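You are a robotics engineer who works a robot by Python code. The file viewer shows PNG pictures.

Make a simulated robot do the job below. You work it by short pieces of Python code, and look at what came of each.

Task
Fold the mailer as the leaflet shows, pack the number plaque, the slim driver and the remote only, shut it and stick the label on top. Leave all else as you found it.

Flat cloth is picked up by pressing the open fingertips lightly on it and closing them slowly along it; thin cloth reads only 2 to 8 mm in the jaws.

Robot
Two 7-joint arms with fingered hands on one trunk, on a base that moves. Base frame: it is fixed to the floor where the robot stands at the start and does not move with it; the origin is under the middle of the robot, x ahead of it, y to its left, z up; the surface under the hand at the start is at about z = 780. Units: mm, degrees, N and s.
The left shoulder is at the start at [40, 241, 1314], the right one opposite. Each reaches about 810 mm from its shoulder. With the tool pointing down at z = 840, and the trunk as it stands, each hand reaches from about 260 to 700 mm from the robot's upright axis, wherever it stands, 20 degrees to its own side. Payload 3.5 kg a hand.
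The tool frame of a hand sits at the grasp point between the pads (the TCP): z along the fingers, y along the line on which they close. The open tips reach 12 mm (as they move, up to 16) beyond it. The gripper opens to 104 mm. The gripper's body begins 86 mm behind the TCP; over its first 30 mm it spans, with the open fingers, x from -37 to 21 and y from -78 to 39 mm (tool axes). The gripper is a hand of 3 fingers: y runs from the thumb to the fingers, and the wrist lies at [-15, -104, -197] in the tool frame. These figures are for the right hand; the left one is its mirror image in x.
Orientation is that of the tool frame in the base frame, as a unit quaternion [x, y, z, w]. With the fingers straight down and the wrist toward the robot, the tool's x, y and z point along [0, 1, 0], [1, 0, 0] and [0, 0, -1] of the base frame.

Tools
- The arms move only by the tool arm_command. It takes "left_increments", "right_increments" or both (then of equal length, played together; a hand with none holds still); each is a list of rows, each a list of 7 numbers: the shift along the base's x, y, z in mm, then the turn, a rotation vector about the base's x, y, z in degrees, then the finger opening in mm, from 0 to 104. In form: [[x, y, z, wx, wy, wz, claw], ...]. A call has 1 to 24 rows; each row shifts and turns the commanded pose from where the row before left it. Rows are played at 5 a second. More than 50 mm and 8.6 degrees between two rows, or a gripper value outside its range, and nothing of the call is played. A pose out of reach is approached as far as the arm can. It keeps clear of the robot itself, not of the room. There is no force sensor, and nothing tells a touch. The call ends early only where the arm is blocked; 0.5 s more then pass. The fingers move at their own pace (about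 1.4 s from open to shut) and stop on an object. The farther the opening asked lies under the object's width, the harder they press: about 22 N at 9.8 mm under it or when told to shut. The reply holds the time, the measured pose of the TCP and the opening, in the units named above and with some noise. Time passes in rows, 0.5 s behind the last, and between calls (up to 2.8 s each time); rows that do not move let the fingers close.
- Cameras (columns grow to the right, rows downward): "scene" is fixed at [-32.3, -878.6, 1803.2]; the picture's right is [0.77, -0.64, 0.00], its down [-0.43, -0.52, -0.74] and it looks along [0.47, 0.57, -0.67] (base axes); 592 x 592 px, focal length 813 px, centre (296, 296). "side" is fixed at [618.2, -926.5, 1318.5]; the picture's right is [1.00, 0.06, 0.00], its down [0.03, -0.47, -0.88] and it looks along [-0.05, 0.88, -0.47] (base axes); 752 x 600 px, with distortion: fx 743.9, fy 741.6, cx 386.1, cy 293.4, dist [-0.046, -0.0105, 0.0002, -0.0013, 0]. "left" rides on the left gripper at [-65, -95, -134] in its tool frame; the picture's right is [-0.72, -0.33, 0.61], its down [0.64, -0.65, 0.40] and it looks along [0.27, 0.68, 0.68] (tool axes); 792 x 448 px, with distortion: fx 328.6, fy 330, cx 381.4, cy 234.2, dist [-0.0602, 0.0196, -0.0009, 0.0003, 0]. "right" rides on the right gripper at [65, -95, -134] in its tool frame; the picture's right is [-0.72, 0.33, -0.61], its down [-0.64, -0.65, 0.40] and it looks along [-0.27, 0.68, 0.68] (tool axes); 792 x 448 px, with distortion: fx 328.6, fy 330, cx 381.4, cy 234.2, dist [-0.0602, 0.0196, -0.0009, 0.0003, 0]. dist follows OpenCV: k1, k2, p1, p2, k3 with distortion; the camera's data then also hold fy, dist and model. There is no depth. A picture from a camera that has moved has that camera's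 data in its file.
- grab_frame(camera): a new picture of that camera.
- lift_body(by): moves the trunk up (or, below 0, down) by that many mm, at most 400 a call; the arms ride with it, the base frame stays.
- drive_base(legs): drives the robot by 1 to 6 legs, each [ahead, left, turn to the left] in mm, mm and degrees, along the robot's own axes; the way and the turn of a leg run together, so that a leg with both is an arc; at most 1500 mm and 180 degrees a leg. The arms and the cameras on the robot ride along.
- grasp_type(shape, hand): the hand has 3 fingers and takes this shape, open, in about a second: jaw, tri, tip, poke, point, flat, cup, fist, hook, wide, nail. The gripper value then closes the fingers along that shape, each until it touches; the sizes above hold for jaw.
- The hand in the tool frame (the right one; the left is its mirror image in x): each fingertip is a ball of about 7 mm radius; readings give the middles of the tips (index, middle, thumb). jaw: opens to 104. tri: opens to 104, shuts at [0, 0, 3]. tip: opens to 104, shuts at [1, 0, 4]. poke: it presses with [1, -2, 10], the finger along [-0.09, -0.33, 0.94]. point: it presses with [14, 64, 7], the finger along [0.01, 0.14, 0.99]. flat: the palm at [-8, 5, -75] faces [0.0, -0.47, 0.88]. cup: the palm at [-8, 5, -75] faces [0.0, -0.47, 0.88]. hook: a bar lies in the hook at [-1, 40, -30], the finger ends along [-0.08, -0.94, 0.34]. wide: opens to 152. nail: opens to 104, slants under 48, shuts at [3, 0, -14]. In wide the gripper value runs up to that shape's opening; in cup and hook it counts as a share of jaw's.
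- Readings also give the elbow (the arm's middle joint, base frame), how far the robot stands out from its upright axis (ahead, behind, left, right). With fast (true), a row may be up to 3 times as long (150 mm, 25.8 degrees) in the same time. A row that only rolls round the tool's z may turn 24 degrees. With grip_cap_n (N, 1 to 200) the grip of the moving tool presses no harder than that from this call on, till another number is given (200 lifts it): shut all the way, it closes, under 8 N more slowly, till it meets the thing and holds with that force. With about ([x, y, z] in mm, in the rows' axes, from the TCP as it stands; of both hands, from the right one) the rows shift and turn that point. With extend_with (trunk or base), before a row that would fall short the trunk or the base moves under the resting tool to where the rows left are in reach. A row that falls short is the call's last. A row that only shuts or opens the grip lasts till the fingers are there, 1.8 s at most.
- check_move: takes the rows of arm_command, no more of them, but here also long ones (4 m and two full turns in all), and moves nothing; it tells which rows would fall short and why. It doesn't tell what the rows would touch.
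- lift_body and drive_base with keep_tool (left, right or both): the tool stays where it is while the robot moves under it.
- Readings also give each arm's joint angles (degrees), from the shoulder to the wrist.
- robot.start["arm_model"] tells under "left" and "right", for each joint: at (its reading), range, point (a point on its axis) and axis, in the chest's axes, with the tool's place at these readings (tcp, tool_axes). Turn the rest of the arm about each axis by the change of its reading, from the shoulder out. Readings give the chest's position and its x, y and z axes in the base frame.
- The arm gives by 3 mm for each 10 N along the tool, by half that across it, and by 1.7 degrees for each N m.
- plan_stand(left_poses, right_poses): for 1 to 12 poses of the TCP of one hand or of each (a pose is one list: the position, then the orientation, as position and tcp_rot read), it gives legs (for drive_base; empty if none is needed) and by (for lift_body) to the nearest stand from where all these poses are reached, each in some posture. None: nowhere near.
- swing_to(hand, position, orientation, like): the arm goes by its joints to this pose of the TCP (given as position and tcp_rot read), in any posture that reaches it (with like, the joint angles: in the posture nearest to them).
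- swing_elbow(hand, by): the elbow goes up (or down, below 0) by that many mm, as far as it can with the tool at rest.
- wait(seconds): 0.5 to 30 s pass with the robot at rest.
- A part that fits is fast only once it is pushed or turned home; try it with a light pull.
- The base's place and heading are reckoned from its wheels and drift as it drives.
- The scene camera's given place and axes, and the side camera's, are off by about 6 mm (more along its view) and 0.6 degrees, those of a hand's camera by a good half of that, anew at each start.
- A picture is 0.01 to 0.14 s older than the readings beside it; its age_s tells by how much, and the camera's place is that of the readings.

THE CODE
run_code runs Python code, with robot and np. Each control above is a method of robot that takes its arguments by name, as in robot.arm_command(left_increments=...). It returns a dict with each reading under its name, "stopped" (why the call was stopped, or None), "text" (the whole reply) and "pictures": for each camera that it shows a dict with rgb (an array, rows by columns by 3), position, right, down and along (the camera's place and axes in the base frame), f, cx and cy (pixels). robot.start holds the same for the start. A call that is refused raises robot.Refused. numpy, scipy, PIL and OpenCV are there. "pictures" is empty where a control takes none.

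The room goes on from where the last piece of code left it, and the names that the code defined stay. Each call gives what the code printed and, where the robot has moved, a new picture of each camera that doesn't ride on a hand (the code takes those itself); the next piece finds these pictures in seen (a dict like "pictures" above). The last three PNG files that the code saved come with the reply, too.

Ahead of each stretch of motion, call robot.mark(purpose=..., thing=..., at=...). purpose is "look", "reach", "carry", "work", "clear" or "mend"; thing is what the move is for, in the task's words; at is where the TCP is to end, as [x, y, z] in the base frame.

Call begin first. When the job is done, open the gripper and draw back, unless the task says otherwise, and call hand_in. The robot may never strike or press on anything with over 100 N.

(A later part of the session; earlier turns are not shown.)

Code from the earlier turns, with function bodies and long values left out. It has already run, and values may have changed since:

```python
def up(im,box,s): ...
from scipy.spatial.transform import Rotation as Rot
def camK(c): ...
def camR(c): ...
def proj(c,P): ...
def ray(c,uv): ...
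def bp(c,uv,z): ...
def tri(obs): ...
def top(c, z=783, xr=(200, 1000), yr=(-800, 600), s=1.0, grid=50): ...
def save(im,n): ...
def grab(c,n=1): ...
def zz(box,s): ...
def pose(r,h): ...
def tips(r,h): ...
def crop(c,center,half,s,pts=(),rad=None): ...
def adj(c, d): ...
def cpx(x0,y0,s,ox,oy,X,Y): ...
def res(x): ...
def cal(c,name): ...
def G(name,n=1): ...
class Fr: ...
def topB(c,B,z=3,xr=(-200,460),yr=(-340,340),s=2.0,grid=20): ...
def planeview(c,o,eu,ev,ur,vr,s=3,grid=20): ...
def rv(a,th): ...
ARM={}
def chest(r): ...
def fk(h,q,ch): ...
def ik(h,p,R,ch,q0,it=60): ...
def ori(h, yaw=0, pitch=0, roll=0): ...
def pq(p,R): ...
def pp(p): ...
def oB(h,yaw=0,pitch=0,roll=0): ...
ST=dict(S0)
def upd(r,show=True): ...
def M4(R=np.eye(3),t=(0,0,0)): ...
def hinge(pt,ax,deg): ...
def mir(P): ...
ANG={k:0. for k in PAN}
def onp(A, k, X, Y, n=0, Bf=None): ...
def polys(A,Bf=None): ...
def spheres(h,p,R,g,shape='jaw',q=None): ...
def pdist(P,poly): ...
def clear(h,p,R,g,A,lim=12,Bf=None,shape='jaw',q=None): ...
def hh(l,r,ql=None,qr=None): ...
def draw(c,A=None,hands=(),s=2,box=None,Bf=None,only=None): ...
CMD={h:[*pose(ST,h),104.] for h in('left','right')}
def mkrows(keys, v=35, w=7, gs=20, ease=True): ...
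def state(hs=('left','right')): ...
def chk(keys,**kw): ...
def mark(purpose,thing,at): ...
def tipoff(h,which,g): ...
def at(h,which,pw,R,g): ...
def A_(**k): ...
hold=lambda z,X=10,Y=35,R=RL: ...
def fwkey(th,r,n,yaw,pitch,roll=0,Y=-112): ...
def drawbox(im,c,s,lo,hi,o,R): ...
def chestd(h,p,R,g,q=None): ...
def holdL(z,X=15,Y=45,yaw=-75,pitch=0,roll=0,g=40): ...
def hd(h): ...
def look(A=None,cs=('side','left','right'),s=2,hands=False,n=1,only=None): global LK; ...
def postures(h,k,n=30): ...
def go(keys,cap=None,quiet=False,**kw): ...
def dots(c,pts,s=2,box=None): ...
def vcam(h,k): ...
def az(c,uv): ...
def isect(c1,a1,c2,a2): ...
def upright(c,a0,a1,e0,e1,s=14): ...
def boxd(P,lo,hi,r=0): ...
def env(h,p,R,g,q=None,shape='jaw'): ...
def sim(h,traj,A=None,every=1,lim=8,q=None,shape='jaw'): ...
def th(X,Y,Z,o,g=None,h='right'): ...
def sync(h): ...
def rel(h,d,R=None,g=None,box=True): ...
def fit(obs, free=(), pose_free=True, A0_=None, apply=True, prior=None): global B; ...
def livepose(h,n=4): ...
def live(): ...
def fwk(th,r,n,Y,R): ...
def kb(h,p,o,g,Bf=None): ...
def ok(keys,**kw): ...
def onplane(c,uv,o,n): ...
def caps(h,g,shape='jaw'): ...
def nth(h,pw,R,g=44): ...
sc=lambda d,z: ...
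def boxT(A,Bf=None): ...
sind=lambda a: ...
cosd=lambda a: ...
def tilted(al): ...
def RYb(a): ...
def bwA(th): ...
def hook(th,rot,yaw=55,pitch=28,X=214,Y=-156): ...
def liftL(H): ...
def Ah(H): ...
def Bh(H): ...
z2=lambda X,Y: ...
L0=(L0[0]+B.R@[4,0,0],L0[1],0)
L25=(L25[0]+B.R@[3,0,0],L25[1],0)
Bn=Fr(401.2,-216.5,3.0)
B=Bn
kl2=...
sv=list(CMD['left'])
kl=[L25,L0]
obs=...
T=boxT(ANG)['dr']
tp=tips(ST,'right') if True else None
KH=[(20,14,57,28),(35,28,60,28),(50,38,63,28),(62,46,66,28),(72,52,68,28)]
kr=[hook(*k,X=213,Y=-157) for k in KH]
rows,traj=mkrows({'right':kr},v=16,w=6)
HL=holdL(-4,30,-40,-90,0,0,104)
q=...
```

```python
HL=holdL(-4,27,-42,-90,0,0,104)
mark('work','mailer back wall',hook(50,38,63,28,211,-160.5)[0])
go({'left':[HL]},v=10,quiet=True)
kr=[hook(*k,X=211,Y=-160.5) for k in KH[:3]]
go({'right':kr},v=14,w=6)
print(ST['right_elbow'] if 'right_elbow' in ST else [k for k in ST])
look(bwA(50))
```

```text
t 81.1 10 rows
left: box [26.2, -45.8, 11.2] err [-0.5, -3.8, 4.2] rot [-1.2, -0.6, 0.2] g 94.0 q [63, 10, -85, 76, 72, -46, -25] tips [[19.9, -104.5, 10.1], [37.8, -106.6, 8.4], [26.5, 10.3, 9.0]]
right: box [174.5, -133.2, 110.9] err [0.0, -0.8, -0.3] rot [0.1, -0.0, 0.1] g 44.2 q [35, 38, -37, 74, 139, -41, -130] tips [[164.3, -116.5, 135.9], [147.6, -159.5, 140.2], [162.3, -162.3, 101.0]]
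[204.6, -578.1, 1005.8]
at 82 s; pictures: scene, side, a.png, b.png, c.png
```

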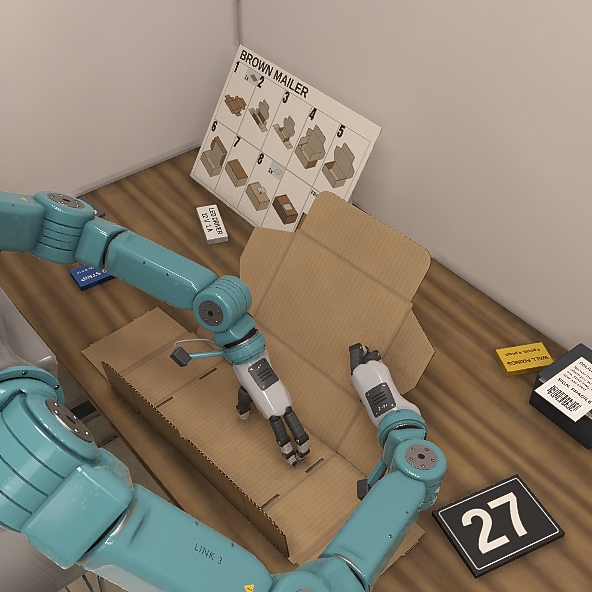

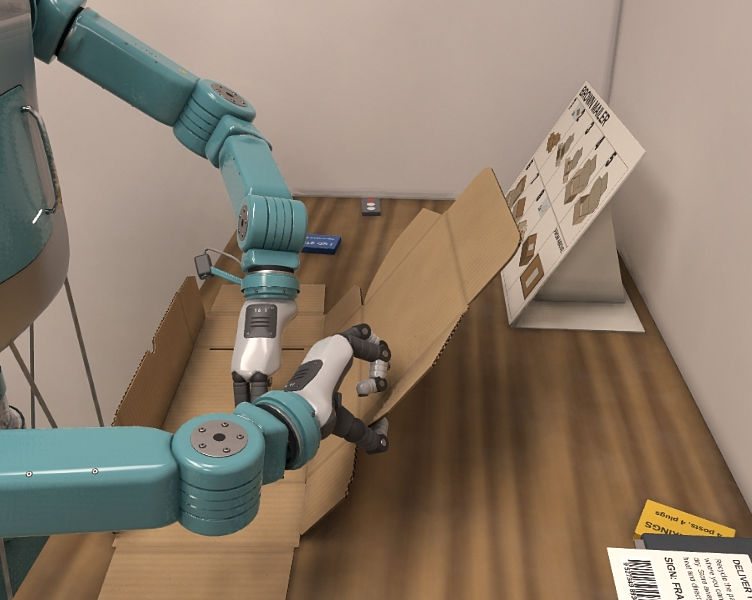

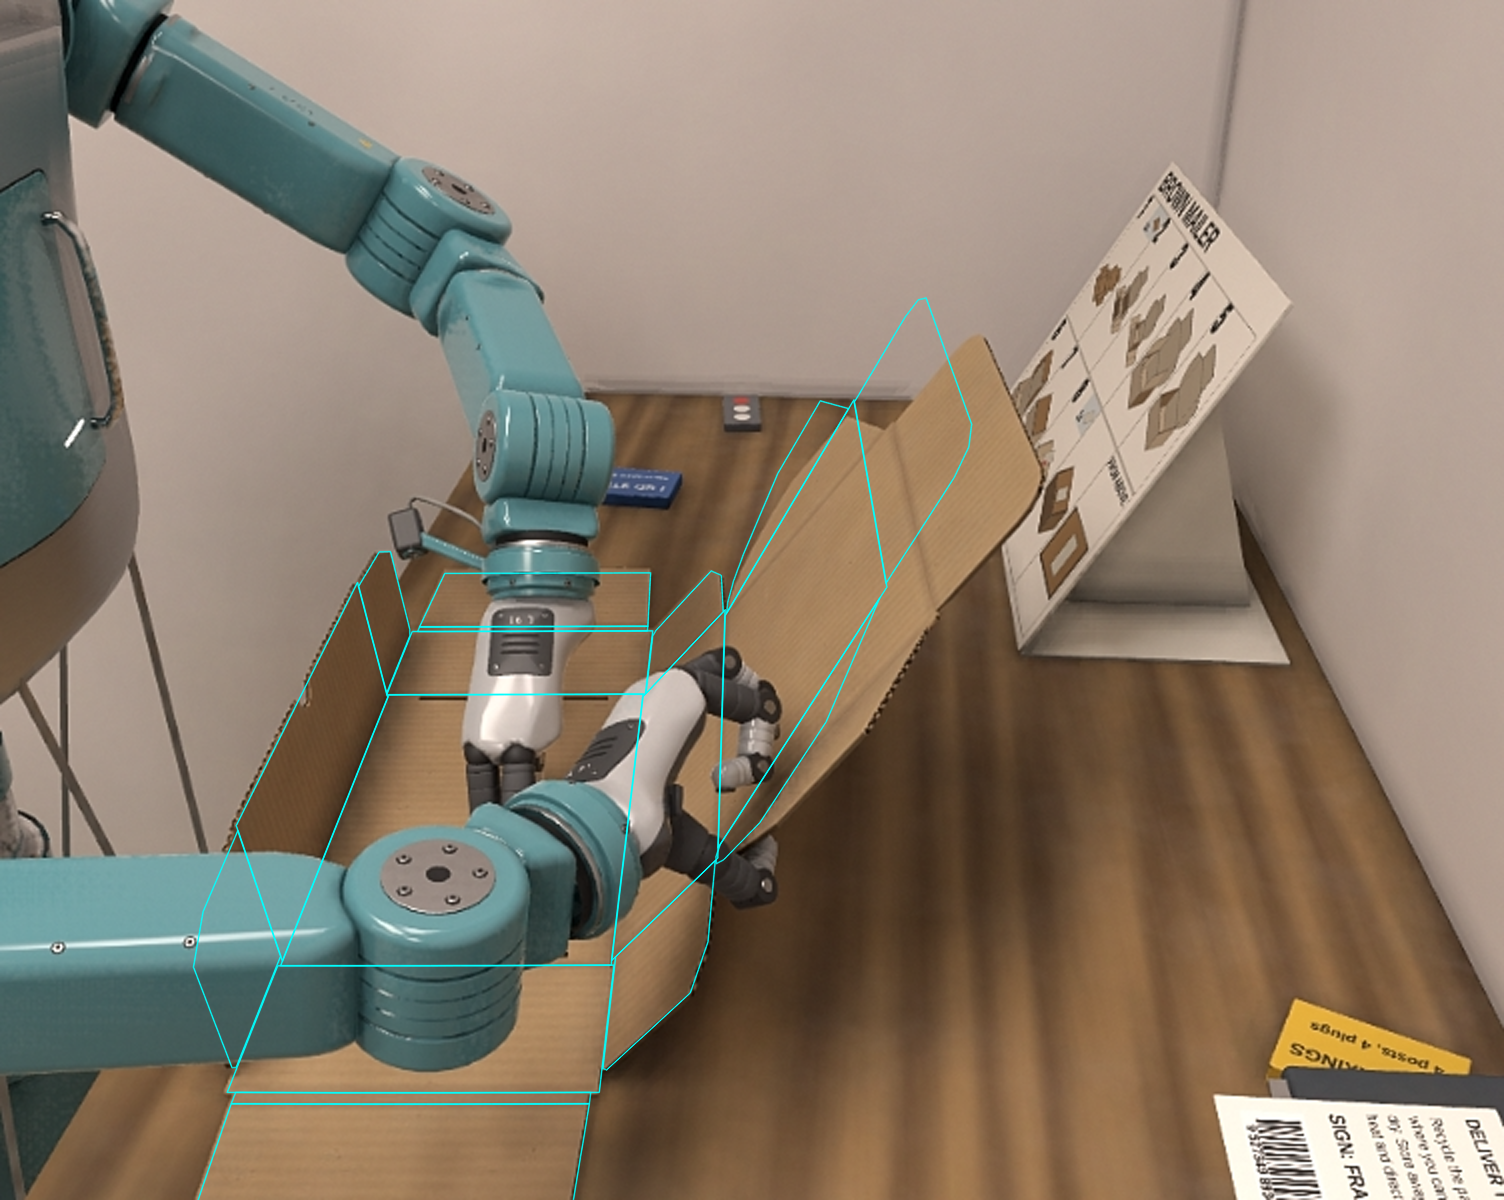

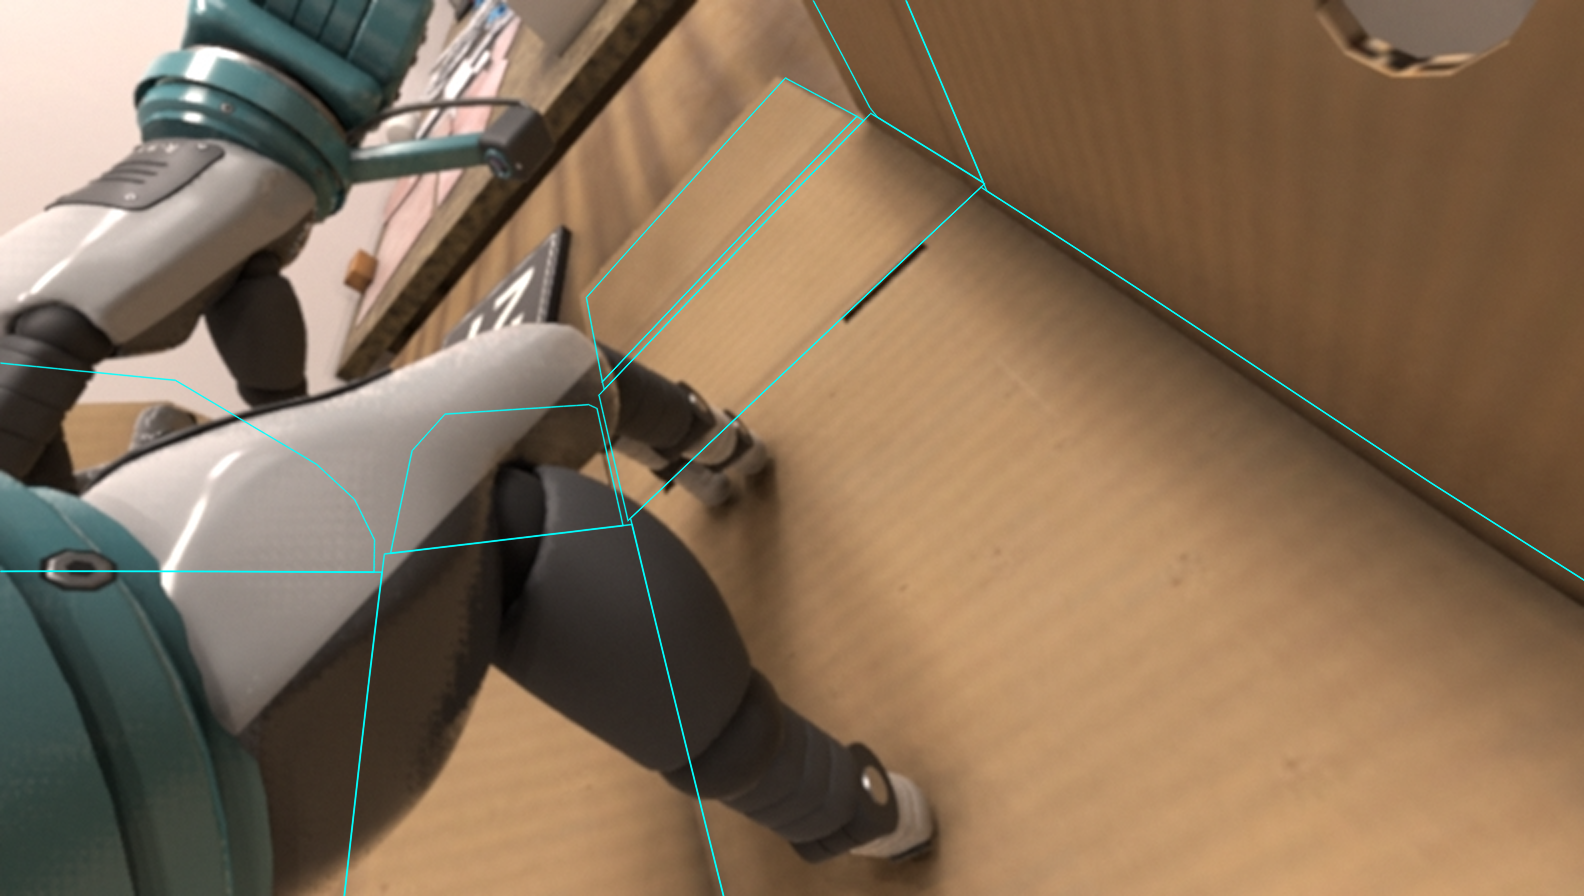

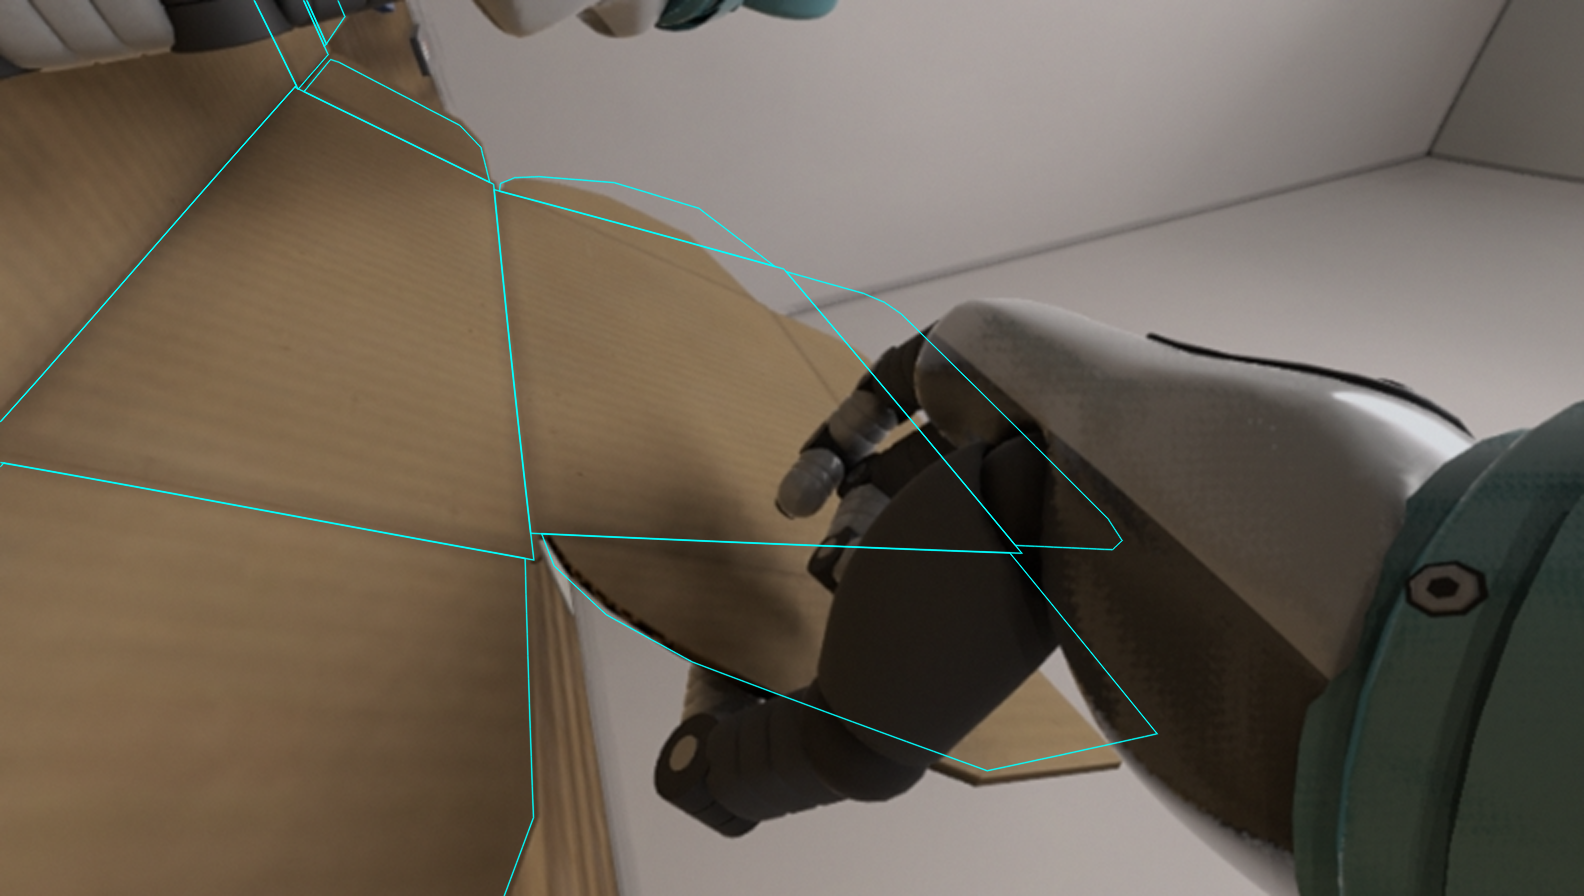

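```python
obs=[('side','dl',309.5,202,1.5,z2(850,417)),('side','dr',309.5,-202,0,z2(921,640)),('side','dr',250,-202,0,z2(866,735)),('side','lid',344.5,-122,1.5,z2(937,612)),('side','ebr',157,-212.5,1.5,z2(692,993)),('side','ebr',92,-211,1.5,z2(605,1070)),
('side','il',81,314.5,1.5,z2(649,569)),('right','lid',176,-122,1.5,z2(543,535)),('right','dr',250,-202,1.5,z2(978,778)),('right','dr',309.5,-202,1.5,z2(1120,761)),('right','dl',309.5,202,1.5,z2(691,236)),
('left','base',-64,-127.4,1.5,z2(925,246)),('left','base',-28,-127.4,1.5,z2(846,320)),('left','ir',-81,-314.5,1.5,z2(780,77))]
fit(obs,free=('bw','lid','dr'),A0_=bwA(50))
T=boxT(ANG)['dr']; tp=tips(ST,'right'); print('thumb on flat blank',pp((np.array(tp[2])-T[:3,3])@T[:3,:3]))
am=robot.start['arm_model']['right']; print([j['range'] for j in (am['joints'] if 'joints' in am else am)] if not isinstance(am,dict) or 'joints' in am else am)
```

```text
pose [407.1, -215.8, 4.6] {'bw': 50.5, 'lid': 2.0, 'dr': 16.7} res [1.9, 52.9, 60.7, 0.4, 0.8, 1.4, 1.3, 0.4, 0.8, 2.0, 1.8, 1.2, 1.0, 1.6]
thumb on flat blank [210.1, -161.7, -4.6]
{'at': [-8.74, 83.69, -24.71, 109.04, 36.02, -28.09, 51.35], 'range': [[-66.0, 170.0], [-23.0, 147.0], [-147.0, 147.0], [2.0, 144.0], [-164.0, 164.0], [-115.0, 115.0], [-172.0, 172.0]], 'point': [[20.0, -173.5, 0.0], [20.0, -240.5, 0.0], [18.5, -330.5, -9.8], [38.9, -539.0, -48.5], [117.1, -532.8, -99.7], [267.5, -463.1, -191.2], [303.1, -463.1, -233.1]], 'axis': [[0.0, -1.0, 0.0], [-0.9884, 0.0, 0.1519], [-0.0167, -0.9939, -0.1087], [0.5504, -0.0999, 0.8289], [0.7945, 0.3678, -0.4832], [0.596, -0.6245, 0.5047], [0.6462, 0.0, -0.7631]], 'slides': [False, False, False, False, False, False, False], 'tcp': [383.0, -448.0, -382.2], 'tool_axes': [[-0.0001, 1.0, -0.0001], [0.9984, 0.0001, 0.0568], [0.0568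, 0.0, -0.9984]]}
at 82 s; pictures: none, as the robot has not moved
```

```python
def bwA(th): f=min(1,th/30); return A_(bw=th,lid=2*f,dr=17*f)
def hook(th,rot,yaw=55,pitch=28,X=211,Y=-160,n=-6,g=44): return nth('right',onp(bwA(th),'dr',X,Y,n),RYb(rot)@oB('right',yaw,pitch,0),g)
q0=np.array(ST['right_joint angles'],float)
import itertools
for th in (90,110,130):
    res=[]
    for rot,yaw,pitch in itertools.product((40,55,70,85,100),(40,55,70,85,100),(28,40,52,64)):
        k=hook(th,rot,yaw,pitch,n=-8)
        c=clear('right',*k,bwA(th),lim=4,shape='nail')
        bad=min([v for kk,v in c.items() if kk!='dr:thumb']+[4]); tb=c.get('dr:thumb',4)
        if bad<1 or tb<-4: continue
        q,e=ik('right',k[0],k[1],chest(ST),q0,it=40)
        mg=np.min(np.minimum(q-ARM['right']['rng'][:,0],ARM['right']['rng'][:,1]-q))
        res.append((rot,yaw,pitch,round(e),round(mg),np.round(q).astype(int).tolist(),pp(fk('right',q,chest(ST))[2][3]),env('right',*k,q=q,shape='nail'),bad,tb))
    print('theta',th,len(res))
    for r_ in res: 
        if r_[3]<2: print('  ',r_)
```

```text
theta 90 37
   (55, 55, 52, 0, 21, [20, 7, 17, 67, 120, -94, -146], [159.0, -454.7, 927.2], {'stub': (14, 'elbow')}, 1.9, -1.7)
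   (55, 70, 40, 0, 33, [16, 17, 6, 83, 114, -80, -139], [138.7, -500.1, 932.5], {'stub': (-6, 'elbow')}, 1.9, -1.7)
   (55, 70, 52, 0, 20, [23, 16, 7, 67, 119, -95, -146], [175.3, -494.9, 943.0], {'stub': (30, 'elbow')}, 2.5, -1.8)
   (55, 70, 64, 0, 5, [34, 17, 2, 47, 123, -110, -154], [222.0, -494.9, 967.2], {}, 1.9, -1.8)
   (55, 85, 28, 0, 41, [16, 33, -10, 95, 108, -62, -131], [135.9, -569.2, 965.1], {'stub': (-9, 'elbow')}, 3.5, -1.7)
   (55, 85, 40, 0, 34, [21, 27, -5, 83, 113, -80, -138], [161.2, -541.9, 957.3], {'stub': (16, 'elbow')}, 4, -1.8)
   (55, 85, 52, 0, 20, [29, 25, -6, 67, 118, -95, -145], [196.2, -529.8, 967.0], {}, 3.6, -1.8)
   (55, 85, 64, 0, 5, [40, 23, -11, 47, 123, -110, -154], [241.4, -518.6, 991.2], {}, 1.8, -1.9)
   (70, 55, 28, 0, 21, [9, 2, 18, 87, 112, -76, -151], [104.4, -427.7, 911.8], {'chest': (24, 'elbow'), 'stub': (-41, 'elbow')}, 4, -1.9)
   (70, 70, 28, 0, 22, [10, 11, 11, 90, 108, -74, -150], [108.1, -472.7, 918.7], {'stub': (-37, 'elbow')}, 4, -1.7)
   (70, 70, 40, 0, 16, [17, 12, 12, 77, 113, -89, -156], [144.7, -475.1, 927.0], {'stub': (0, 'elbow')}, 4, -1.8)
   (70, 70, 52, 0, 9, [26, 14, 9, 61, 118, -103, -163], [186.8, -485.5, 945.0], {}, 4, -1.8)
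   (70, 85, 28, 0, 23, [12, 23, 1, 94, 105, -69, -149], [117.1, -524.0, 936.6], {'stub': (-28, 'elbow')}, 4, -1.8)
   (70, 85, 40, 0, 17, [19, 21, 2, 82, 110, -85, -155], [151.7, -517.2, 942.5], {'stub': (7, 'elbow')}, 4, -1.8)
   (70, 85, 52, 0, 11, [28, 22, -2, 67, 115, -99, -161], [191.9, -518.9, 959.7], {}, 4, -1.9)
   (70, 85, 64, 0, 2, [39, 22, -10, 46, 119, -113, -170], [240.8, -516.4, 989.7], {}, 4, -1.9)
   (70, 100, 28, 0, 26, [17, 36, -12, 98, 103, -63, -146], [135.5, -578.1, 971.0], {'stub': (-8, 'elbow')}, 4, -3.1)
   (70, 100, 40, 0, 20, [23, 31, -10, 86, 108, -81, -152], [165.3, -559.6, 969.2], {'stub': (21, 'elbow')}, 4, -1.8)
   (70, 100, 52, 0, 14, [32, 30, -14, 72, 113, -95, -158], [202.7, -551.5, 982.9], {}, 4, -1.9)
   (70, 100, 64, 0, 6, [43, 28, -22, 54, 118, -108, -166], [246.5, -540.0, 1007.7], {}, 4, -1.9)
   (85, 70, 28, 0, 3, [12, 4, 18, 82, 108, -86, -169], [121.7, -437.5, 915.3], {'chest': (34, 'elbow'), 'stub': (-23, 'elbow')}, 4, -1.8)
   (85, 85, 28, 0, 4, [11, 12, 10, 90, 103, -79, -168], [113.7, -477.4, 920.7], {'stub': (-31, 'elbow')}, 4, -1.8)
   (85, 85, 40, 0, 0, [18, 15, 9, 78, 107, -92, -172], [151.3, -490.6, 933.1], {'stub': (6, 'elbow')}, 4, -1.8)
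   (85, 100, 28, 0, 7, [11, 25, -1, 97, 99, -68, -165], [112.3, -533.3, 939.9], {'stub': (-33, 'elbow')}, 4, -2.2)
   (85, 100, 40, 0, 4, [18, 25, -2, 87, 103, -83, -168], [148.0, -534.5, 949.1], {'stub': (3, 'elbow')}, 4, -1.9)
   (85, 100, 52, 1, 0, [27, 26, -6, 75, 107, -96, -172], [187.6, -537.6, 966.6], {}, 4, -1.9)
theta 110 19
   (70, 85, 28, 0, 22, [3, 22, 4, 101, 105, -70, -150], [74.8, -523.8, 931.9], {'stub': (-65, 'elbow')}, 1.0, -2.4)
   (70, 85, 40, 0, 17, [10, 21, 5, 90, 111, -86, -155], [109.7, -519.5, 933.5], {'stub': (-35, 'elbow')}, 1.6, -1.8)
   (70, 85, 52, 0, 12, [18, 23, 2, 76, 116, -98, -160], [148.8, -524.3, 944.6], {'stub': (4, 'elbow')}, 1.0, -1.8)
   (85, 85, 28, 0, 3, [3, 11, 13, 96, 104, -80, -169], [73.3, -473.0, 915.8], {'stub': (-65, 'elbow')}, 4, -1.8)
   (85, 85, 40, 0, 0, [10, 15, 11, 86, 108, -93, -172], [110.0, -489.9, 923.4], {'stub': (-35, 'elbow')}, 4, -1.8)
   (85, 100, 28, 0, 6, [2, 24, 3, 104, 99, -69, -166], [69.8, -532.2, 935.4], {'stub': (-65, 'elbow')}, 4, -3.9)
   (85, 100, 40, 0, 4, [9, 25, 2, 95, 103, -83, -168], [105.8, -537.2, 940.7], {'stub': (-39, 'elbow')}, 4, -1.8)
   (85, 100, 52, 0, 1, [18, 28, -3, 84, 108, -95, -171], [145.1, -546.0, 954.0], {'stub': (0, 'elbow')}, 4, -1.9)
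theta 130 1
at 82 s; pictures: none, as the robot has not moved
```

```python
def bwB(th,th0=50): f=np.clip((th-th0)/30,0,1); return A_(bw=th,lid=6*f,dl=17*f,dr=3)
def pushL(th,rot,yaw,pitch,g=36,X=222,Y=148,n=-8.5,th0=50): return at('left','fingers',onp(bwB(th,th0),'dl',X,Y,n),RYb(rot)@oB('left',yaw,pitch,0),g)
qL=np.array(ST['left_joint angles'],float)
def margin(h,q): return round(np.min(np.minimum(q-ARM[h]['rng'][:,0],ARM[h]['rng'][:,1]-q)))
for th in (50,90,131):
    res=[]
    for rot,yaw,pitch in itertools.product((-110,-90,-70,-50,-30,-10),(-120,-105,-90,-75,-60),(45,60,75,90)):
        k=pushL(th,rot,yaw,pitch)
        c=clear('left',*k,bwB(th),lim=6)
        bad=min([v for kk,v in c.items() if kk not in('dl:index','dl:middle')]+[6]); tb=min(c.get('dl:index',6),c.get('dl:middle',6))
        if bad<3 or tb<-9: continue
        q,e=ik('left',k[0],k[1],chest(ST),qL,it=40)
        if e<2: res.append((rot,yaw,pitch,margin('left',q),np.round(q).astype(int).tolist(),pp(fk('left',q,chest(ST))[2][3]),env('left',*k,q=q),bad,tb))
    print('theta',th,len(res))
    for r_ in res: print('  ',r_)
```

```text
theta 50 13
   (-110, -105, 90, 39, [18, 16, -13, 74, 117, -39, 13], [146.0, 151.6, 930.7], {}, 6, -3.1)
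   (-110, -90, 75, 45, [34, 22, -22, 58, 117, -59, 10], [215.3, 176.7, 970.4], {}, 6, -3.1)
   (-110, -90, 90, 51, [25, 31, -31, 81, 113, -30, 24], [170.2, 215.6, 966.2], {}, 6, -3.2)
   (-110, -75, 60, 15, [61, 15, -33, 17, 113, -84, -2], [316.4, 136.2, 1056.6], {}, 6, -3.0)
   (-110, -75, 75, 52, [41, 31, -37, 64, 112, -54, 20], [234.4, 212.5, 1003.5], {}, 6, -3.1)
   (-110, -75, 90, 59, [40, 42, -52, 85, 103, -25, 41], [208.6, 260.0, 1021.9], {}, 6, -4.0)
   (-110, -60, 60, 29, [63, 20, -47, 31, 109, -80, 10], [316.0, 156.7, 1065.8], {}, 6, -2.7)
   (-90, -90, 75, 39, [34, 16, -13, 49, 118, -66, -17], [222.4, 151.6, 965.6], {}, 6, -5.7)
   (-90, -90, 90, 39, [20, 16, -11, 71, 117, -44, -12], [158.4, 150.7, 934.4], {}, 6, -5.8)
   (-90, -75, 60, 36, [51, 20, -31, 38, 114, -74, -13], [280.6, 165.5, 1021.1], {}, 6, -5.5)
   (-90, -75, 75, 51, [35, 28, -29, 67, 113, -51, -3], [212.6, 202.1, 981.2], {}, 6, -5.6)
   (-70, -90, 75, 30, [41, 11, -6, 32, 119, -77, -45], [252.3, 130.9, 981.5], {}, 5.2, -7.6)
   (-10, -60, 45, 54, [31, 31, -30, 79, 110, -40, -68], [194.3, 218.5, 979.9], {}, 4.6, -8.8)
theta 90 51
   (-110, -120, 90, 32, [-5, 9, -5, 96, 123, -37, 11], [31.5, 118.6, 913.7], {}, 4.6, -4.6)
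   (-110, -105, 60, 38, [20, 18, -11, 66, 126, -75, 6], [156.5, 162.3, 937.2], {}, 4.8, -4.4)
   (-110, -105, 75, 41, [7, 21, -10, 87, 123, -52, 13], [94.1, 177.8, 928.8], {}, 6, -4.4)
   (-110, -105, 90, 40, [-1, 27, -17, 104, 117, -25, 20], [55.2, 205.3, 938.9], {}, 6, -4.4)
   (-110, -90, 90, 34, [15, 50, -40, 110, 110, -10, 38], [115.2, 292.4, 1008.7], {}, 6, -3.9)
   (-90, -105, 45, 7, [52, 11, -19, 11, 121, -108, -33], [294.6, 121.4, 1021.4], {}, 6, -1.8)
   (-90, -105, 60, 31, [27, 16, -10, 56, 126, -84, -17], [187.8, 151.5, 946.5], {}, 5.0, -1.8)
   (-90, -105, 75, 37, [12, 14, -5, 75, 125, -66, -12], [117.8, 145.1, 922.2], {}, 6, -1.8)
   (-90, -105, 90, 34, [1, 11, -3, 90, 123, -48, -11], [59.6, 127.2, 913.4], {}, 6, -1.8)
   (-90, -90, 60, 41, [25, 27, -19, 73, 123, -70, -7], [173.4, 201.7, 959.9], {}, 4.7, -1.1)
   (-90, -90, 75, 44, [12, 28, -15, 89, 120, -51, -4], [113.0, 207.3, 944.3], {}, 6, -1.1)
   (-90, -90, 90, 42, [1, 27, -14, 102, 117, -31, -3], [63.7, 202.6, 937.5], {}, 6, -1.1)
   (-90, -75, 90, 32, [22, 54, -49, 112, 103, -2, 24], [130.7, 306.3, 1029.8], {}, 6, -0.5)
   (-90, -60, 90, 24, [17, 49, -36, 120, 44, -27, 72], [121.5, 291.9, 1009.8], {}, 6, -0.7)
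   (-70, -105, 60, 23, [34, 15, -12, 44, 127, -92, -39], [221.4, 145.8, 963.2], {}, 5.5, -1.3)
   (-70, -90, 45, 29, [41, 25, -29, 55, 124, -86, -30], [239.9, 188.9, 993.8], {}, 6, -2.0)
   (-70, -90, 60, 41, [26, 25, -17, 70, 123, -73, -27], [177.9, 193.4, 957.9], {}, 6, -2.0)
   (-70, -90, 75, 42, [13, 20, -9, 82, 122, -61, -29], [120.0, 174.5, 931.6], {}, 6, -2.1)
   (-70, -90, 90, 35, [3, 12, -2, 89, 122, -51, -33], [69.4, 134.7, 914.9], {}, 6, -2.2)
   (-70, -75, 60, 46, [25, 38, -28, 89, 118, -54, -15], [163.5, 249.8, 986.3], {}, 5.1, -2.6)
   (-70, -75, 75, 46, [11, 35, -20, 98, 116, -39, -18], [109.3, 239.6, 962.4], {}, 6, -2.7)
   (-70, -75, 90, 40, [0, 26, -13, 104, 114, -29, -26], [57.2, 198.1, 935.5], {}, 6, -2.8)
   (-70, -60, 75, 32, [33, 58, -56, 112, 91, -9, 20], [156.2, 316.8, 1056.6], {}, 6.0, -3.1)
   (-70, -60, 90, 28, [3, 39, -25, 116, 56, -14, 32], [72.2, 253.4, 968.0], {}, 6, -3.2)
   (-50, -105, 45, 6, [59, 12, -28, 11, 120, -109, -70], [313.1, 122.7, 1046.8], {}, 6, -3.8)
   (-50, -105, 60, 16, [41, 14, -16, 34, 126, -99, -61], [252.1, 142.0, 984.4], {}, 6, -3.8)
   (-50, -90, 45, 33, [39, 27, -29, 61, 123, -82, -46], [231.7, 200.5, 993.8], {}, 6, -4.6)
   (-50, -90, 60, 39, [27, 24, -16, 68, 124, -76, -48], [183.6, 187.1, 957.6], {}, 6, -4.6)
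   (-50, -90, 75, 39, [17, 16, -5, 72, 124, -72, -52], [140.2, 153.0, 929.4], {}, 6, -4.7)
   (-50, -75, 45, 46, [35, 39, -35, 84, 118, -62, -31], [199.9, 251.0, 1007.4], {}, 5.7, -5.1)
   (-50, -75, 60, 45, [20, 35, -22, 90, 119, -53, -37], [147.2, 237.6, 971.0], {}, 6, -5.2)
   (-50, -75, 75, 45, [8, 24, -10, 92, 119, -49, -46], [97.7, 192.9, 935.3], {}, 6, -5.2)
   (-50, -75, 90, 33, [1, 10, -1, 92, 121, -50, -58], [61.2, 124.8, 913.0], {}, 6, -5.3)
   (-50, -60, 60, 37, [27, 52, -43, 107, 107, -25, -16], [151.4, 300.4, 1031.1], {}, 3.5, -5.3)
   (-50, -60, 75, 35, [7, 40, -24, 109, 107, -20, -30], [89.6, 257.6, 972.5], {}, 6, -5.4)
   (-50, -60, 90, 38, [27, 53, -66, 106, 71, 30, 14], [142.5, 298.4, 1024.6], {}, 6, -5.5)
   (-30, -105, 45, 14, [52, 19, -32, 35, 124, -101, -77], [285.7, 157.3, 1023.2], {}, 6, -5.8)
   (-30, -105, 60, 11, [47, 15, -20, 29, 125, -104, -81], [272.6, 140.9, 1002.8], {}, 6, -5.8)
   (-30, -90, 45, 37, [37, 30, -28, 68, 122, -78, -61], [219.7, 212.5, 992.2], {}, 6, -6.7)
   (-30, -90, 60, 36, [28, 23, -15, 66, 124, -79, -68], [189.4, 183.1, 958.7], {}, 6, -6.7)
   (-30, -90, 75, 33, [22, 14, -4, 62, 126, -82, -74], [168.8, 142.8, 936.0], {}, 6, -6.7)
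   (-30, -75, 45, 47, [30, 41, -32, 90, 117, -54, -49], [178.6, 258.8, 1001.3], {}, 6, -7.1)
   (-30, -75, 60, 44, [17, 30, -16, 89, 120, -56, -60], [135.0, 217.5, 954.8], {}, 6, -7.2)
   (-30, -75, 75, 39, [10, 16, -3, 84, 122, -62, -71], [106.3, 155.3, 923.0], {}, 6, -7.2)
   (-30, -60, 75, 42, [0, 19, -6, 101, 114, -40, -68], [58.6, 169.2, 924.2], {}, 4.3, -7.2)
   (-10, -105, 45, 22, [48, 24, -34, 51, 123, -93, -89], [267.0, 184.4, 1016.3], {}, 6, -7.0)
   (-10, -90, 45, 42, [34, 32, -27, 75, 121, -73, -78], [205.1, 223.2, 989.4], {}, 6, -8.0)
   (-10, -90, 60, 33, [29, 22, -15, 65, 124, -82, -88], [194.4, 181.4, 960.4], {}, 6, -8.0)
   (-10, -90, 75, 23, [29, 13, -6, 51, 127, -92, -96], [201.5, 140.1, 950.1], {}, 5.1, -8.0)
   (-10, -75, 60, 44, [15, 24, -11, 86, 120, -62, -83], [130.1, 193.4, 941.4], {}, 6, -8.4)
   (-10, -75, 75, 35, [14, 12, 0, 74, 124, -75, -95], [130.4, 134.6, 922.4], {}, 6, -8.5)
theta 131 21
   (-110, -75, 45, 39, [29, 37, -38, 78, 124, -76, 13], [177.4, 241.6, 986.6], {}, 5.6, -6.9)
   (-110, -60, 45, 42, [40, 42, -50, 84, 119, -73, 24], [208.2, 261.4, 1023.0], {}, 6, -5.5)
   (-50, -105, 45, 21, [31, 24, -29, 57, 129, -94, -59], [200.0, 185.5, 965.3], {}, 6, -1.9)
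   (-50, -90, 60, 38, [9, 27, -15, 83, 126, -72, -53], [102.8, 203.6, 940.8], {}, 4.3, -1.3)
   (-50, -60, 90, 34, [14, 54, -69, 110, 66, 39, 8], [98.8, 303.0, 1017.1], {'chest': (37, 'cam')}, 6, -0.6)
   (-30, -120, 45, 4, [46, 17, -40, 34, 129, -111, -88], [265.8, 146.5, 998.0], {}, 6, -0.3)
   (-30, -105, 45, 25, [31, 28, -32, 66, 127, -90, -74], [196.6, 204.3, 972.8], {}, 6, -1.1)
   (-30, -90, 45, 40, [20, 37, -28, 87, 124, -69, -64], [143.3, 243.6, 973.9], {}, 6, -1.8)
   (-30, -90, 60, 38, [10, 26, -14, 82, 126, -75, -72], [107.7, 199.8, 939.8], {}, 6, -1.9)
   (-30, -75, 60, 43, [-1, 32, -13, 100, 121, -53, -68], [55.2, 225.6, 949.8], {}, 4.8, -2.5)
   (-30, -75, 75, 38, [-6, 15, -2, 92, 124, -63, -79], [26.9, 151.6, 921.2], {}, 3.2, -2.6)
   (-30, -60, 75, 37, [32, 58, -86, 107, 59, 43, 6], [142.2, 314.8, 1046.2], {}, 5.4, -3.0)
   (-10, -120, 45, 15, [44, 26, -43, 55, 128, -100, -97], [248.2, 187.4, 1000.0], {}, 6, -2.6)
   (-10, -120, 60, 2, [44, 16, -36, 33, 129, -113, -105], [260.2, 142.8, 991.6], {}, 6, -2.6)
   (-10, -105, 45, 32, [30, 33, -33, 75, 125, -83, -88], [186.8, 225.3, 980.1], {}, 6, -3.6)
   (-10, -105, 60, 21, [26, 24, -23, 62, 129, -94, -95], [181.3, 185.5, 955.8], {}, 6, -3.7)
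   (-10, -90, 45, 41, [17, 39, -27, 92, 123, -65, -82], [129.8, 252.5, 976.3], {}, 6, -4.5)
   (-10, -90, 60, 38, [11, 26, -14, 81, 126, -77, -92], [112.0, 198.3, 939.8], {}, 6, -4.5)
   (-10, -75, 45, 37, [5, 44, -24, 107, 119, -43, -77], [83.3, 275.6, 986.8], {}, 5.4, -5.0)
   (-10, -75, 60, 42, [-2, 25, -8, 96, 122, -60, -90], [48.6, 197.7, 935.7], {}, 6, -5.0)
   (-10, -60, 60, 35, [36, 61, -86, 109, 53, 37, -3], [147.4, 322.9, 1061.5], {}, 3.0, -5.2)
at 82 s; pictures: none, as the robot has not moved
```

```python
K1=[(62,45,67,33),(73,50,71,39),(83,53,74,44)]
kr=[hook(*k,X=211,Y=-160) for k in K1]
q=np.array(ST['right_joint angles'],float)
def ik0(h,p,R,q0,it=30):
    m=ARM[h]; q=np.array(q0,float); ch=chest(ST)
    for k in range(it):
        p_,R_,pts,axs=fk(h,q,ch); e=np.r_[p-p_,200*Rot.from_matrix(R@R_.T).as_rotvec()]
        J=np.vstack([np.cross(axs,p_-pts).T,200*axs.T]); dq=np.degrees(J.T@np.linalg.solve(J@J.T+100*np.eye(6),e)); dq*=min(1,10/max(1e-9,np.abs(dq).max()))
        q=np.clip(q+dq,m['rng'][:,0],m['rng'][:,1])
    return q,np.linalg.norm(e)
for k,kk in zip(K1,kr):
    q,e=ik0('right',kk[0],kk[1],q)
    print(k,np.round(q).astype(int).tolist(),round(e),pp(fk('right',q,chest(ST))[2][3]),env('right',*kk,q=q,shape='nail'),clear('right',*kk,bwA(k[0]),lim=6,q=q,shape='nail'),hh(CMD['left'],kk),{a:b for a,b in clear('left',*pose(ST,'left'),100,bwA(k[0]),lim=25).items() if 'base' not in a and 'table' not in a})
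def holdR(z,X=-25,Y=-172,rot=22,yaw=90,pitch=0,g=104): return (B.w([X,Y,z+11.]),RYb(rot)@oB('right',yaw,pitch,0),g)
for X,Y,rot,yaw in ((-25,-172,22,90),(-30,-172,18,90),(-35,-172,15,90),(-35,-165,15,90),(-30,-160,18,90),(-25,-165,15,80),(-40,-172,10,90),(-25,-172,10,75)):
    k=holdR(4,X,Y,rot,yaw); qq,e=ik0('right',k[0],k[1],q,60)
    print((X,Y,rot,yaw),np.round(qq).astype(int).tolist(),round(e),pp(fk('right',qq,chest(ST))[2][3]),env('right',*k,q=qq),{a:b for a,b in clear('right',*k,bwB(130),lim=18,q=qq).items() if a.split(':')[0] not in('base','table','sr','pr','ir')})
```

```text
(62, 45, 67, 33) [31, 38, -32, 76, 142, -50, -141] 0 [188.4, -580.6, 995.3] {} {'dr:thumb': -3.7} (83.1, 'palm', 'index') {'sr:index': 24.5, 'sr:middle': 24.2}
(73, 50, 71, 39) [29, 38, -29, 75, 144, -60, -149] 0 [180.4, -582.1, 992.1] {} {'dr:thumb': -3.8} (69.1, 'palm', 'index') {'sr:index': 24.5, 'sr:middle': 24.2}
(83, 53, 74, 44) [27, 39, -28, 75, 145, -68, -154] 0 [174.9, -585.1, 991.7] {'stub': (36, 'elbow')} {'dr:thumb': -3.8} (56.6, 'palm', 'index') {'lid:wrist': 10.1, 'lid:flange': 20.1, 'sr:index': 24.5, 'sr:middle': 24.2}
(-25, -172, 22, 90) [36, 65, -64, 112, 82, -34, -72] 0 [150.2, -670.9, 1087.8] {} {'efr:palm': 13.8, 'dr:palm': -11.0, 'dr:flange': -3.2}
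(-30, -172, 18, 90) [38, 65, -64, 111, 85, -38, -71] 0 [155.0, -668.9, 1087.1] {} {'lid:palm': 17.6, 'efr:palm': 14.9, 'dr:palm': -13.6, 'dr:flange': -2.4}
(-35, -172, 15, 90) [38, 64, -64, 111, 87, -41, -70] 0 [158.1, -667.7, 1086.6] {} {'lid:palm': 17.7, 'efr:palm': 14.5, 'dr:palm': -14.4, 'dr:flange': -1.6}
(-35, -165, 15, 90) [39, 64, -65, 111, 85, -41, -68] 0 [161.0, -665.7, 1084.8] {} {'fw:palm': 16.4, 'lid:palm': 12.4, 'efr:palm': 14.4, 'dr:palm': -15.8, 'dr:flange': -8.2}
(-30, -160, 18, 90) [39, 63, -65, 112, 82, -38, -67] 0 [160.0, -665.5, 1083.5] {} {'fw:palm': 15.5, 'lid:palm': 9.0, 'efr:palm': 14.8, 'dr:palm': -16.0, 'dr:flange': -14.0}
(-25, -165, 15, 80) [41, 65, -69, 112, 80, -33, -56] 0 [160.5, -668.8, 1090.9] {} {'lid:palm': 10.1, 'lid:middle': 15.3, 'dr:palm': -16.5, 'dr:flange': -7.9, 'dr:middle': 11.4}
(-40, -172, 10, 90) [40, 63, -64, 109, 90, -46, -70] 0 [165.7, -663.9, 1084.6] {} {'lid:palm': 16.7, 'efr:palm': 17.2, 'dr:thumb': 17.6, 'dr:palm': -16.4, 'dr:flange': 0.9}
(-25, -172, 10, 75) [43, 65, -70, 110, 83, -34, -52] 0 [164.5, -669.1, 1094.8] {} {'lid:palm': 17.3, 'lid:middle': 13.5, 'dr:thumb': 13.1, 'dr:palm': -17.5, 'dr:middle': 4.0, 'dr:flange': 0.4}
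at 82 s; pictures: none, as the robot has not moved
```

```python
mark('work','mailer back wall',kr[-1][0])
if ok({'right':kr},v=14,w=6): go({'right':kr},v=14,w=6)
print(ST['right_elbow'])
look(bwA(83))
A130=bwB(130); A130['lid']=3; A130['fw']=82
res=[]
for X,Y,rot,yaw in itertools.product((-30,-38,-46,-54,-62),(-172,-182),(10,16,22,28),(70,80,90,100)):
    k=holdR(4,X,Y,rot,yaw); c={a:b for a,b in clear('right',*k,A130,lim=18).items() if a.split(':')[0] not in('base','table','sr','pr','ir')}
    res.append((min(c.values()) if c else 18,(X,Y,rot,yaw),c))
for r_ in sorted(res,key=lambda r:-r[0])[:10]: print(r_)
```

```text
t 84.3 7 rows
left: box [25.0, -42.9, 13.8] err [0.1, -2.0, 6.8] rot [-1.2, -0.5, 0.1] g 93.6 q [63, 10, -85, 76, 72, -46, -25] tips [[18.3, -101.5, 12.7], [35.7, -102.1, 11.0], [24.6, 12.5, 11.9]]
right: box [94.8, -128.8, 139.3] err [1.4, 0.8, -0.8] rot [0.3, -0.1, 0.1] g 44.2 q [26, 34, -20, 74, 138, -72, -150] tips [[71.9, -118.7, 158.8], [69.3, -164.9, 157.3], [97.0, -158.6, 125.7]]
[172.8, -568.9, 977.2]
(6.8, (-38, -182, 22, 80), {'efr:thumb': 10.2, 'efr:palm': 6.8, 'dr:palm': 9.1, 'dr:flange': 15.5})
(6.6, (-38, -172, 22, 80), {'fw:palm': 13.9, 'efr:thumb': 9.0, 'efr:palm': 6.6, 'dr:palm': 8.7, 'dr:flange': 6.9})
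(6.0, (-46, -182, 16, 80), {'efr:thumb': 10.1, 'efr:palm': 9.4, 'dr:palm': 6.0, 'dr:flange': 12.1})
(4.5, (-38, -182, 22, 70), {'efr:thumb': 4.5, 'efr:palm': 7.0, 'dr:palm': 9.7})
(4.4, (-30, -172, 22, 70), {'efr:thumb': 11.2, 'efr:palm': 11.6, 'dr:palm': 4.4, 'dr:flange': 9.3})
(4.3, (-38, -182, 22, 90), {'efr:thumb': 15.8, 'efr:index': 13.3, 'efr:palm': 4.3, 'dr:palm': 5.1, 'dr:flange': 9.2})
(4.1, (-46, -182, 16, 70), {'efr:thumb': 4.1, 'efr:palm': 10.9, 'dr:palm': 8.6, 'dr:flange': 17.2})
(3.8, (-30, -182, 22, 70), {'efr:thumb': 12.1, 'efr:palm': 12.2, 'dr:palm': 3.8, 'dr:flange': 17.4})
(3.6, (-38, -172, 22, 70), {'fw:palm': 17.0, 'efr:thumb': 3.6, 'efr:palm': 6.6, 'dr:palm': 10.2, 'dr:flange': 14.3})
(3.6, (-46, -172, 16, 70), {'fw:palm': 17.8, 'efr:thumb': 3.6, 'efr:palm': 10.5, 'dr:palm': 9.1, 'dr:flange': 9.0})
at 85 s; pictures: scene, side, a.png, b.png, c.png
```

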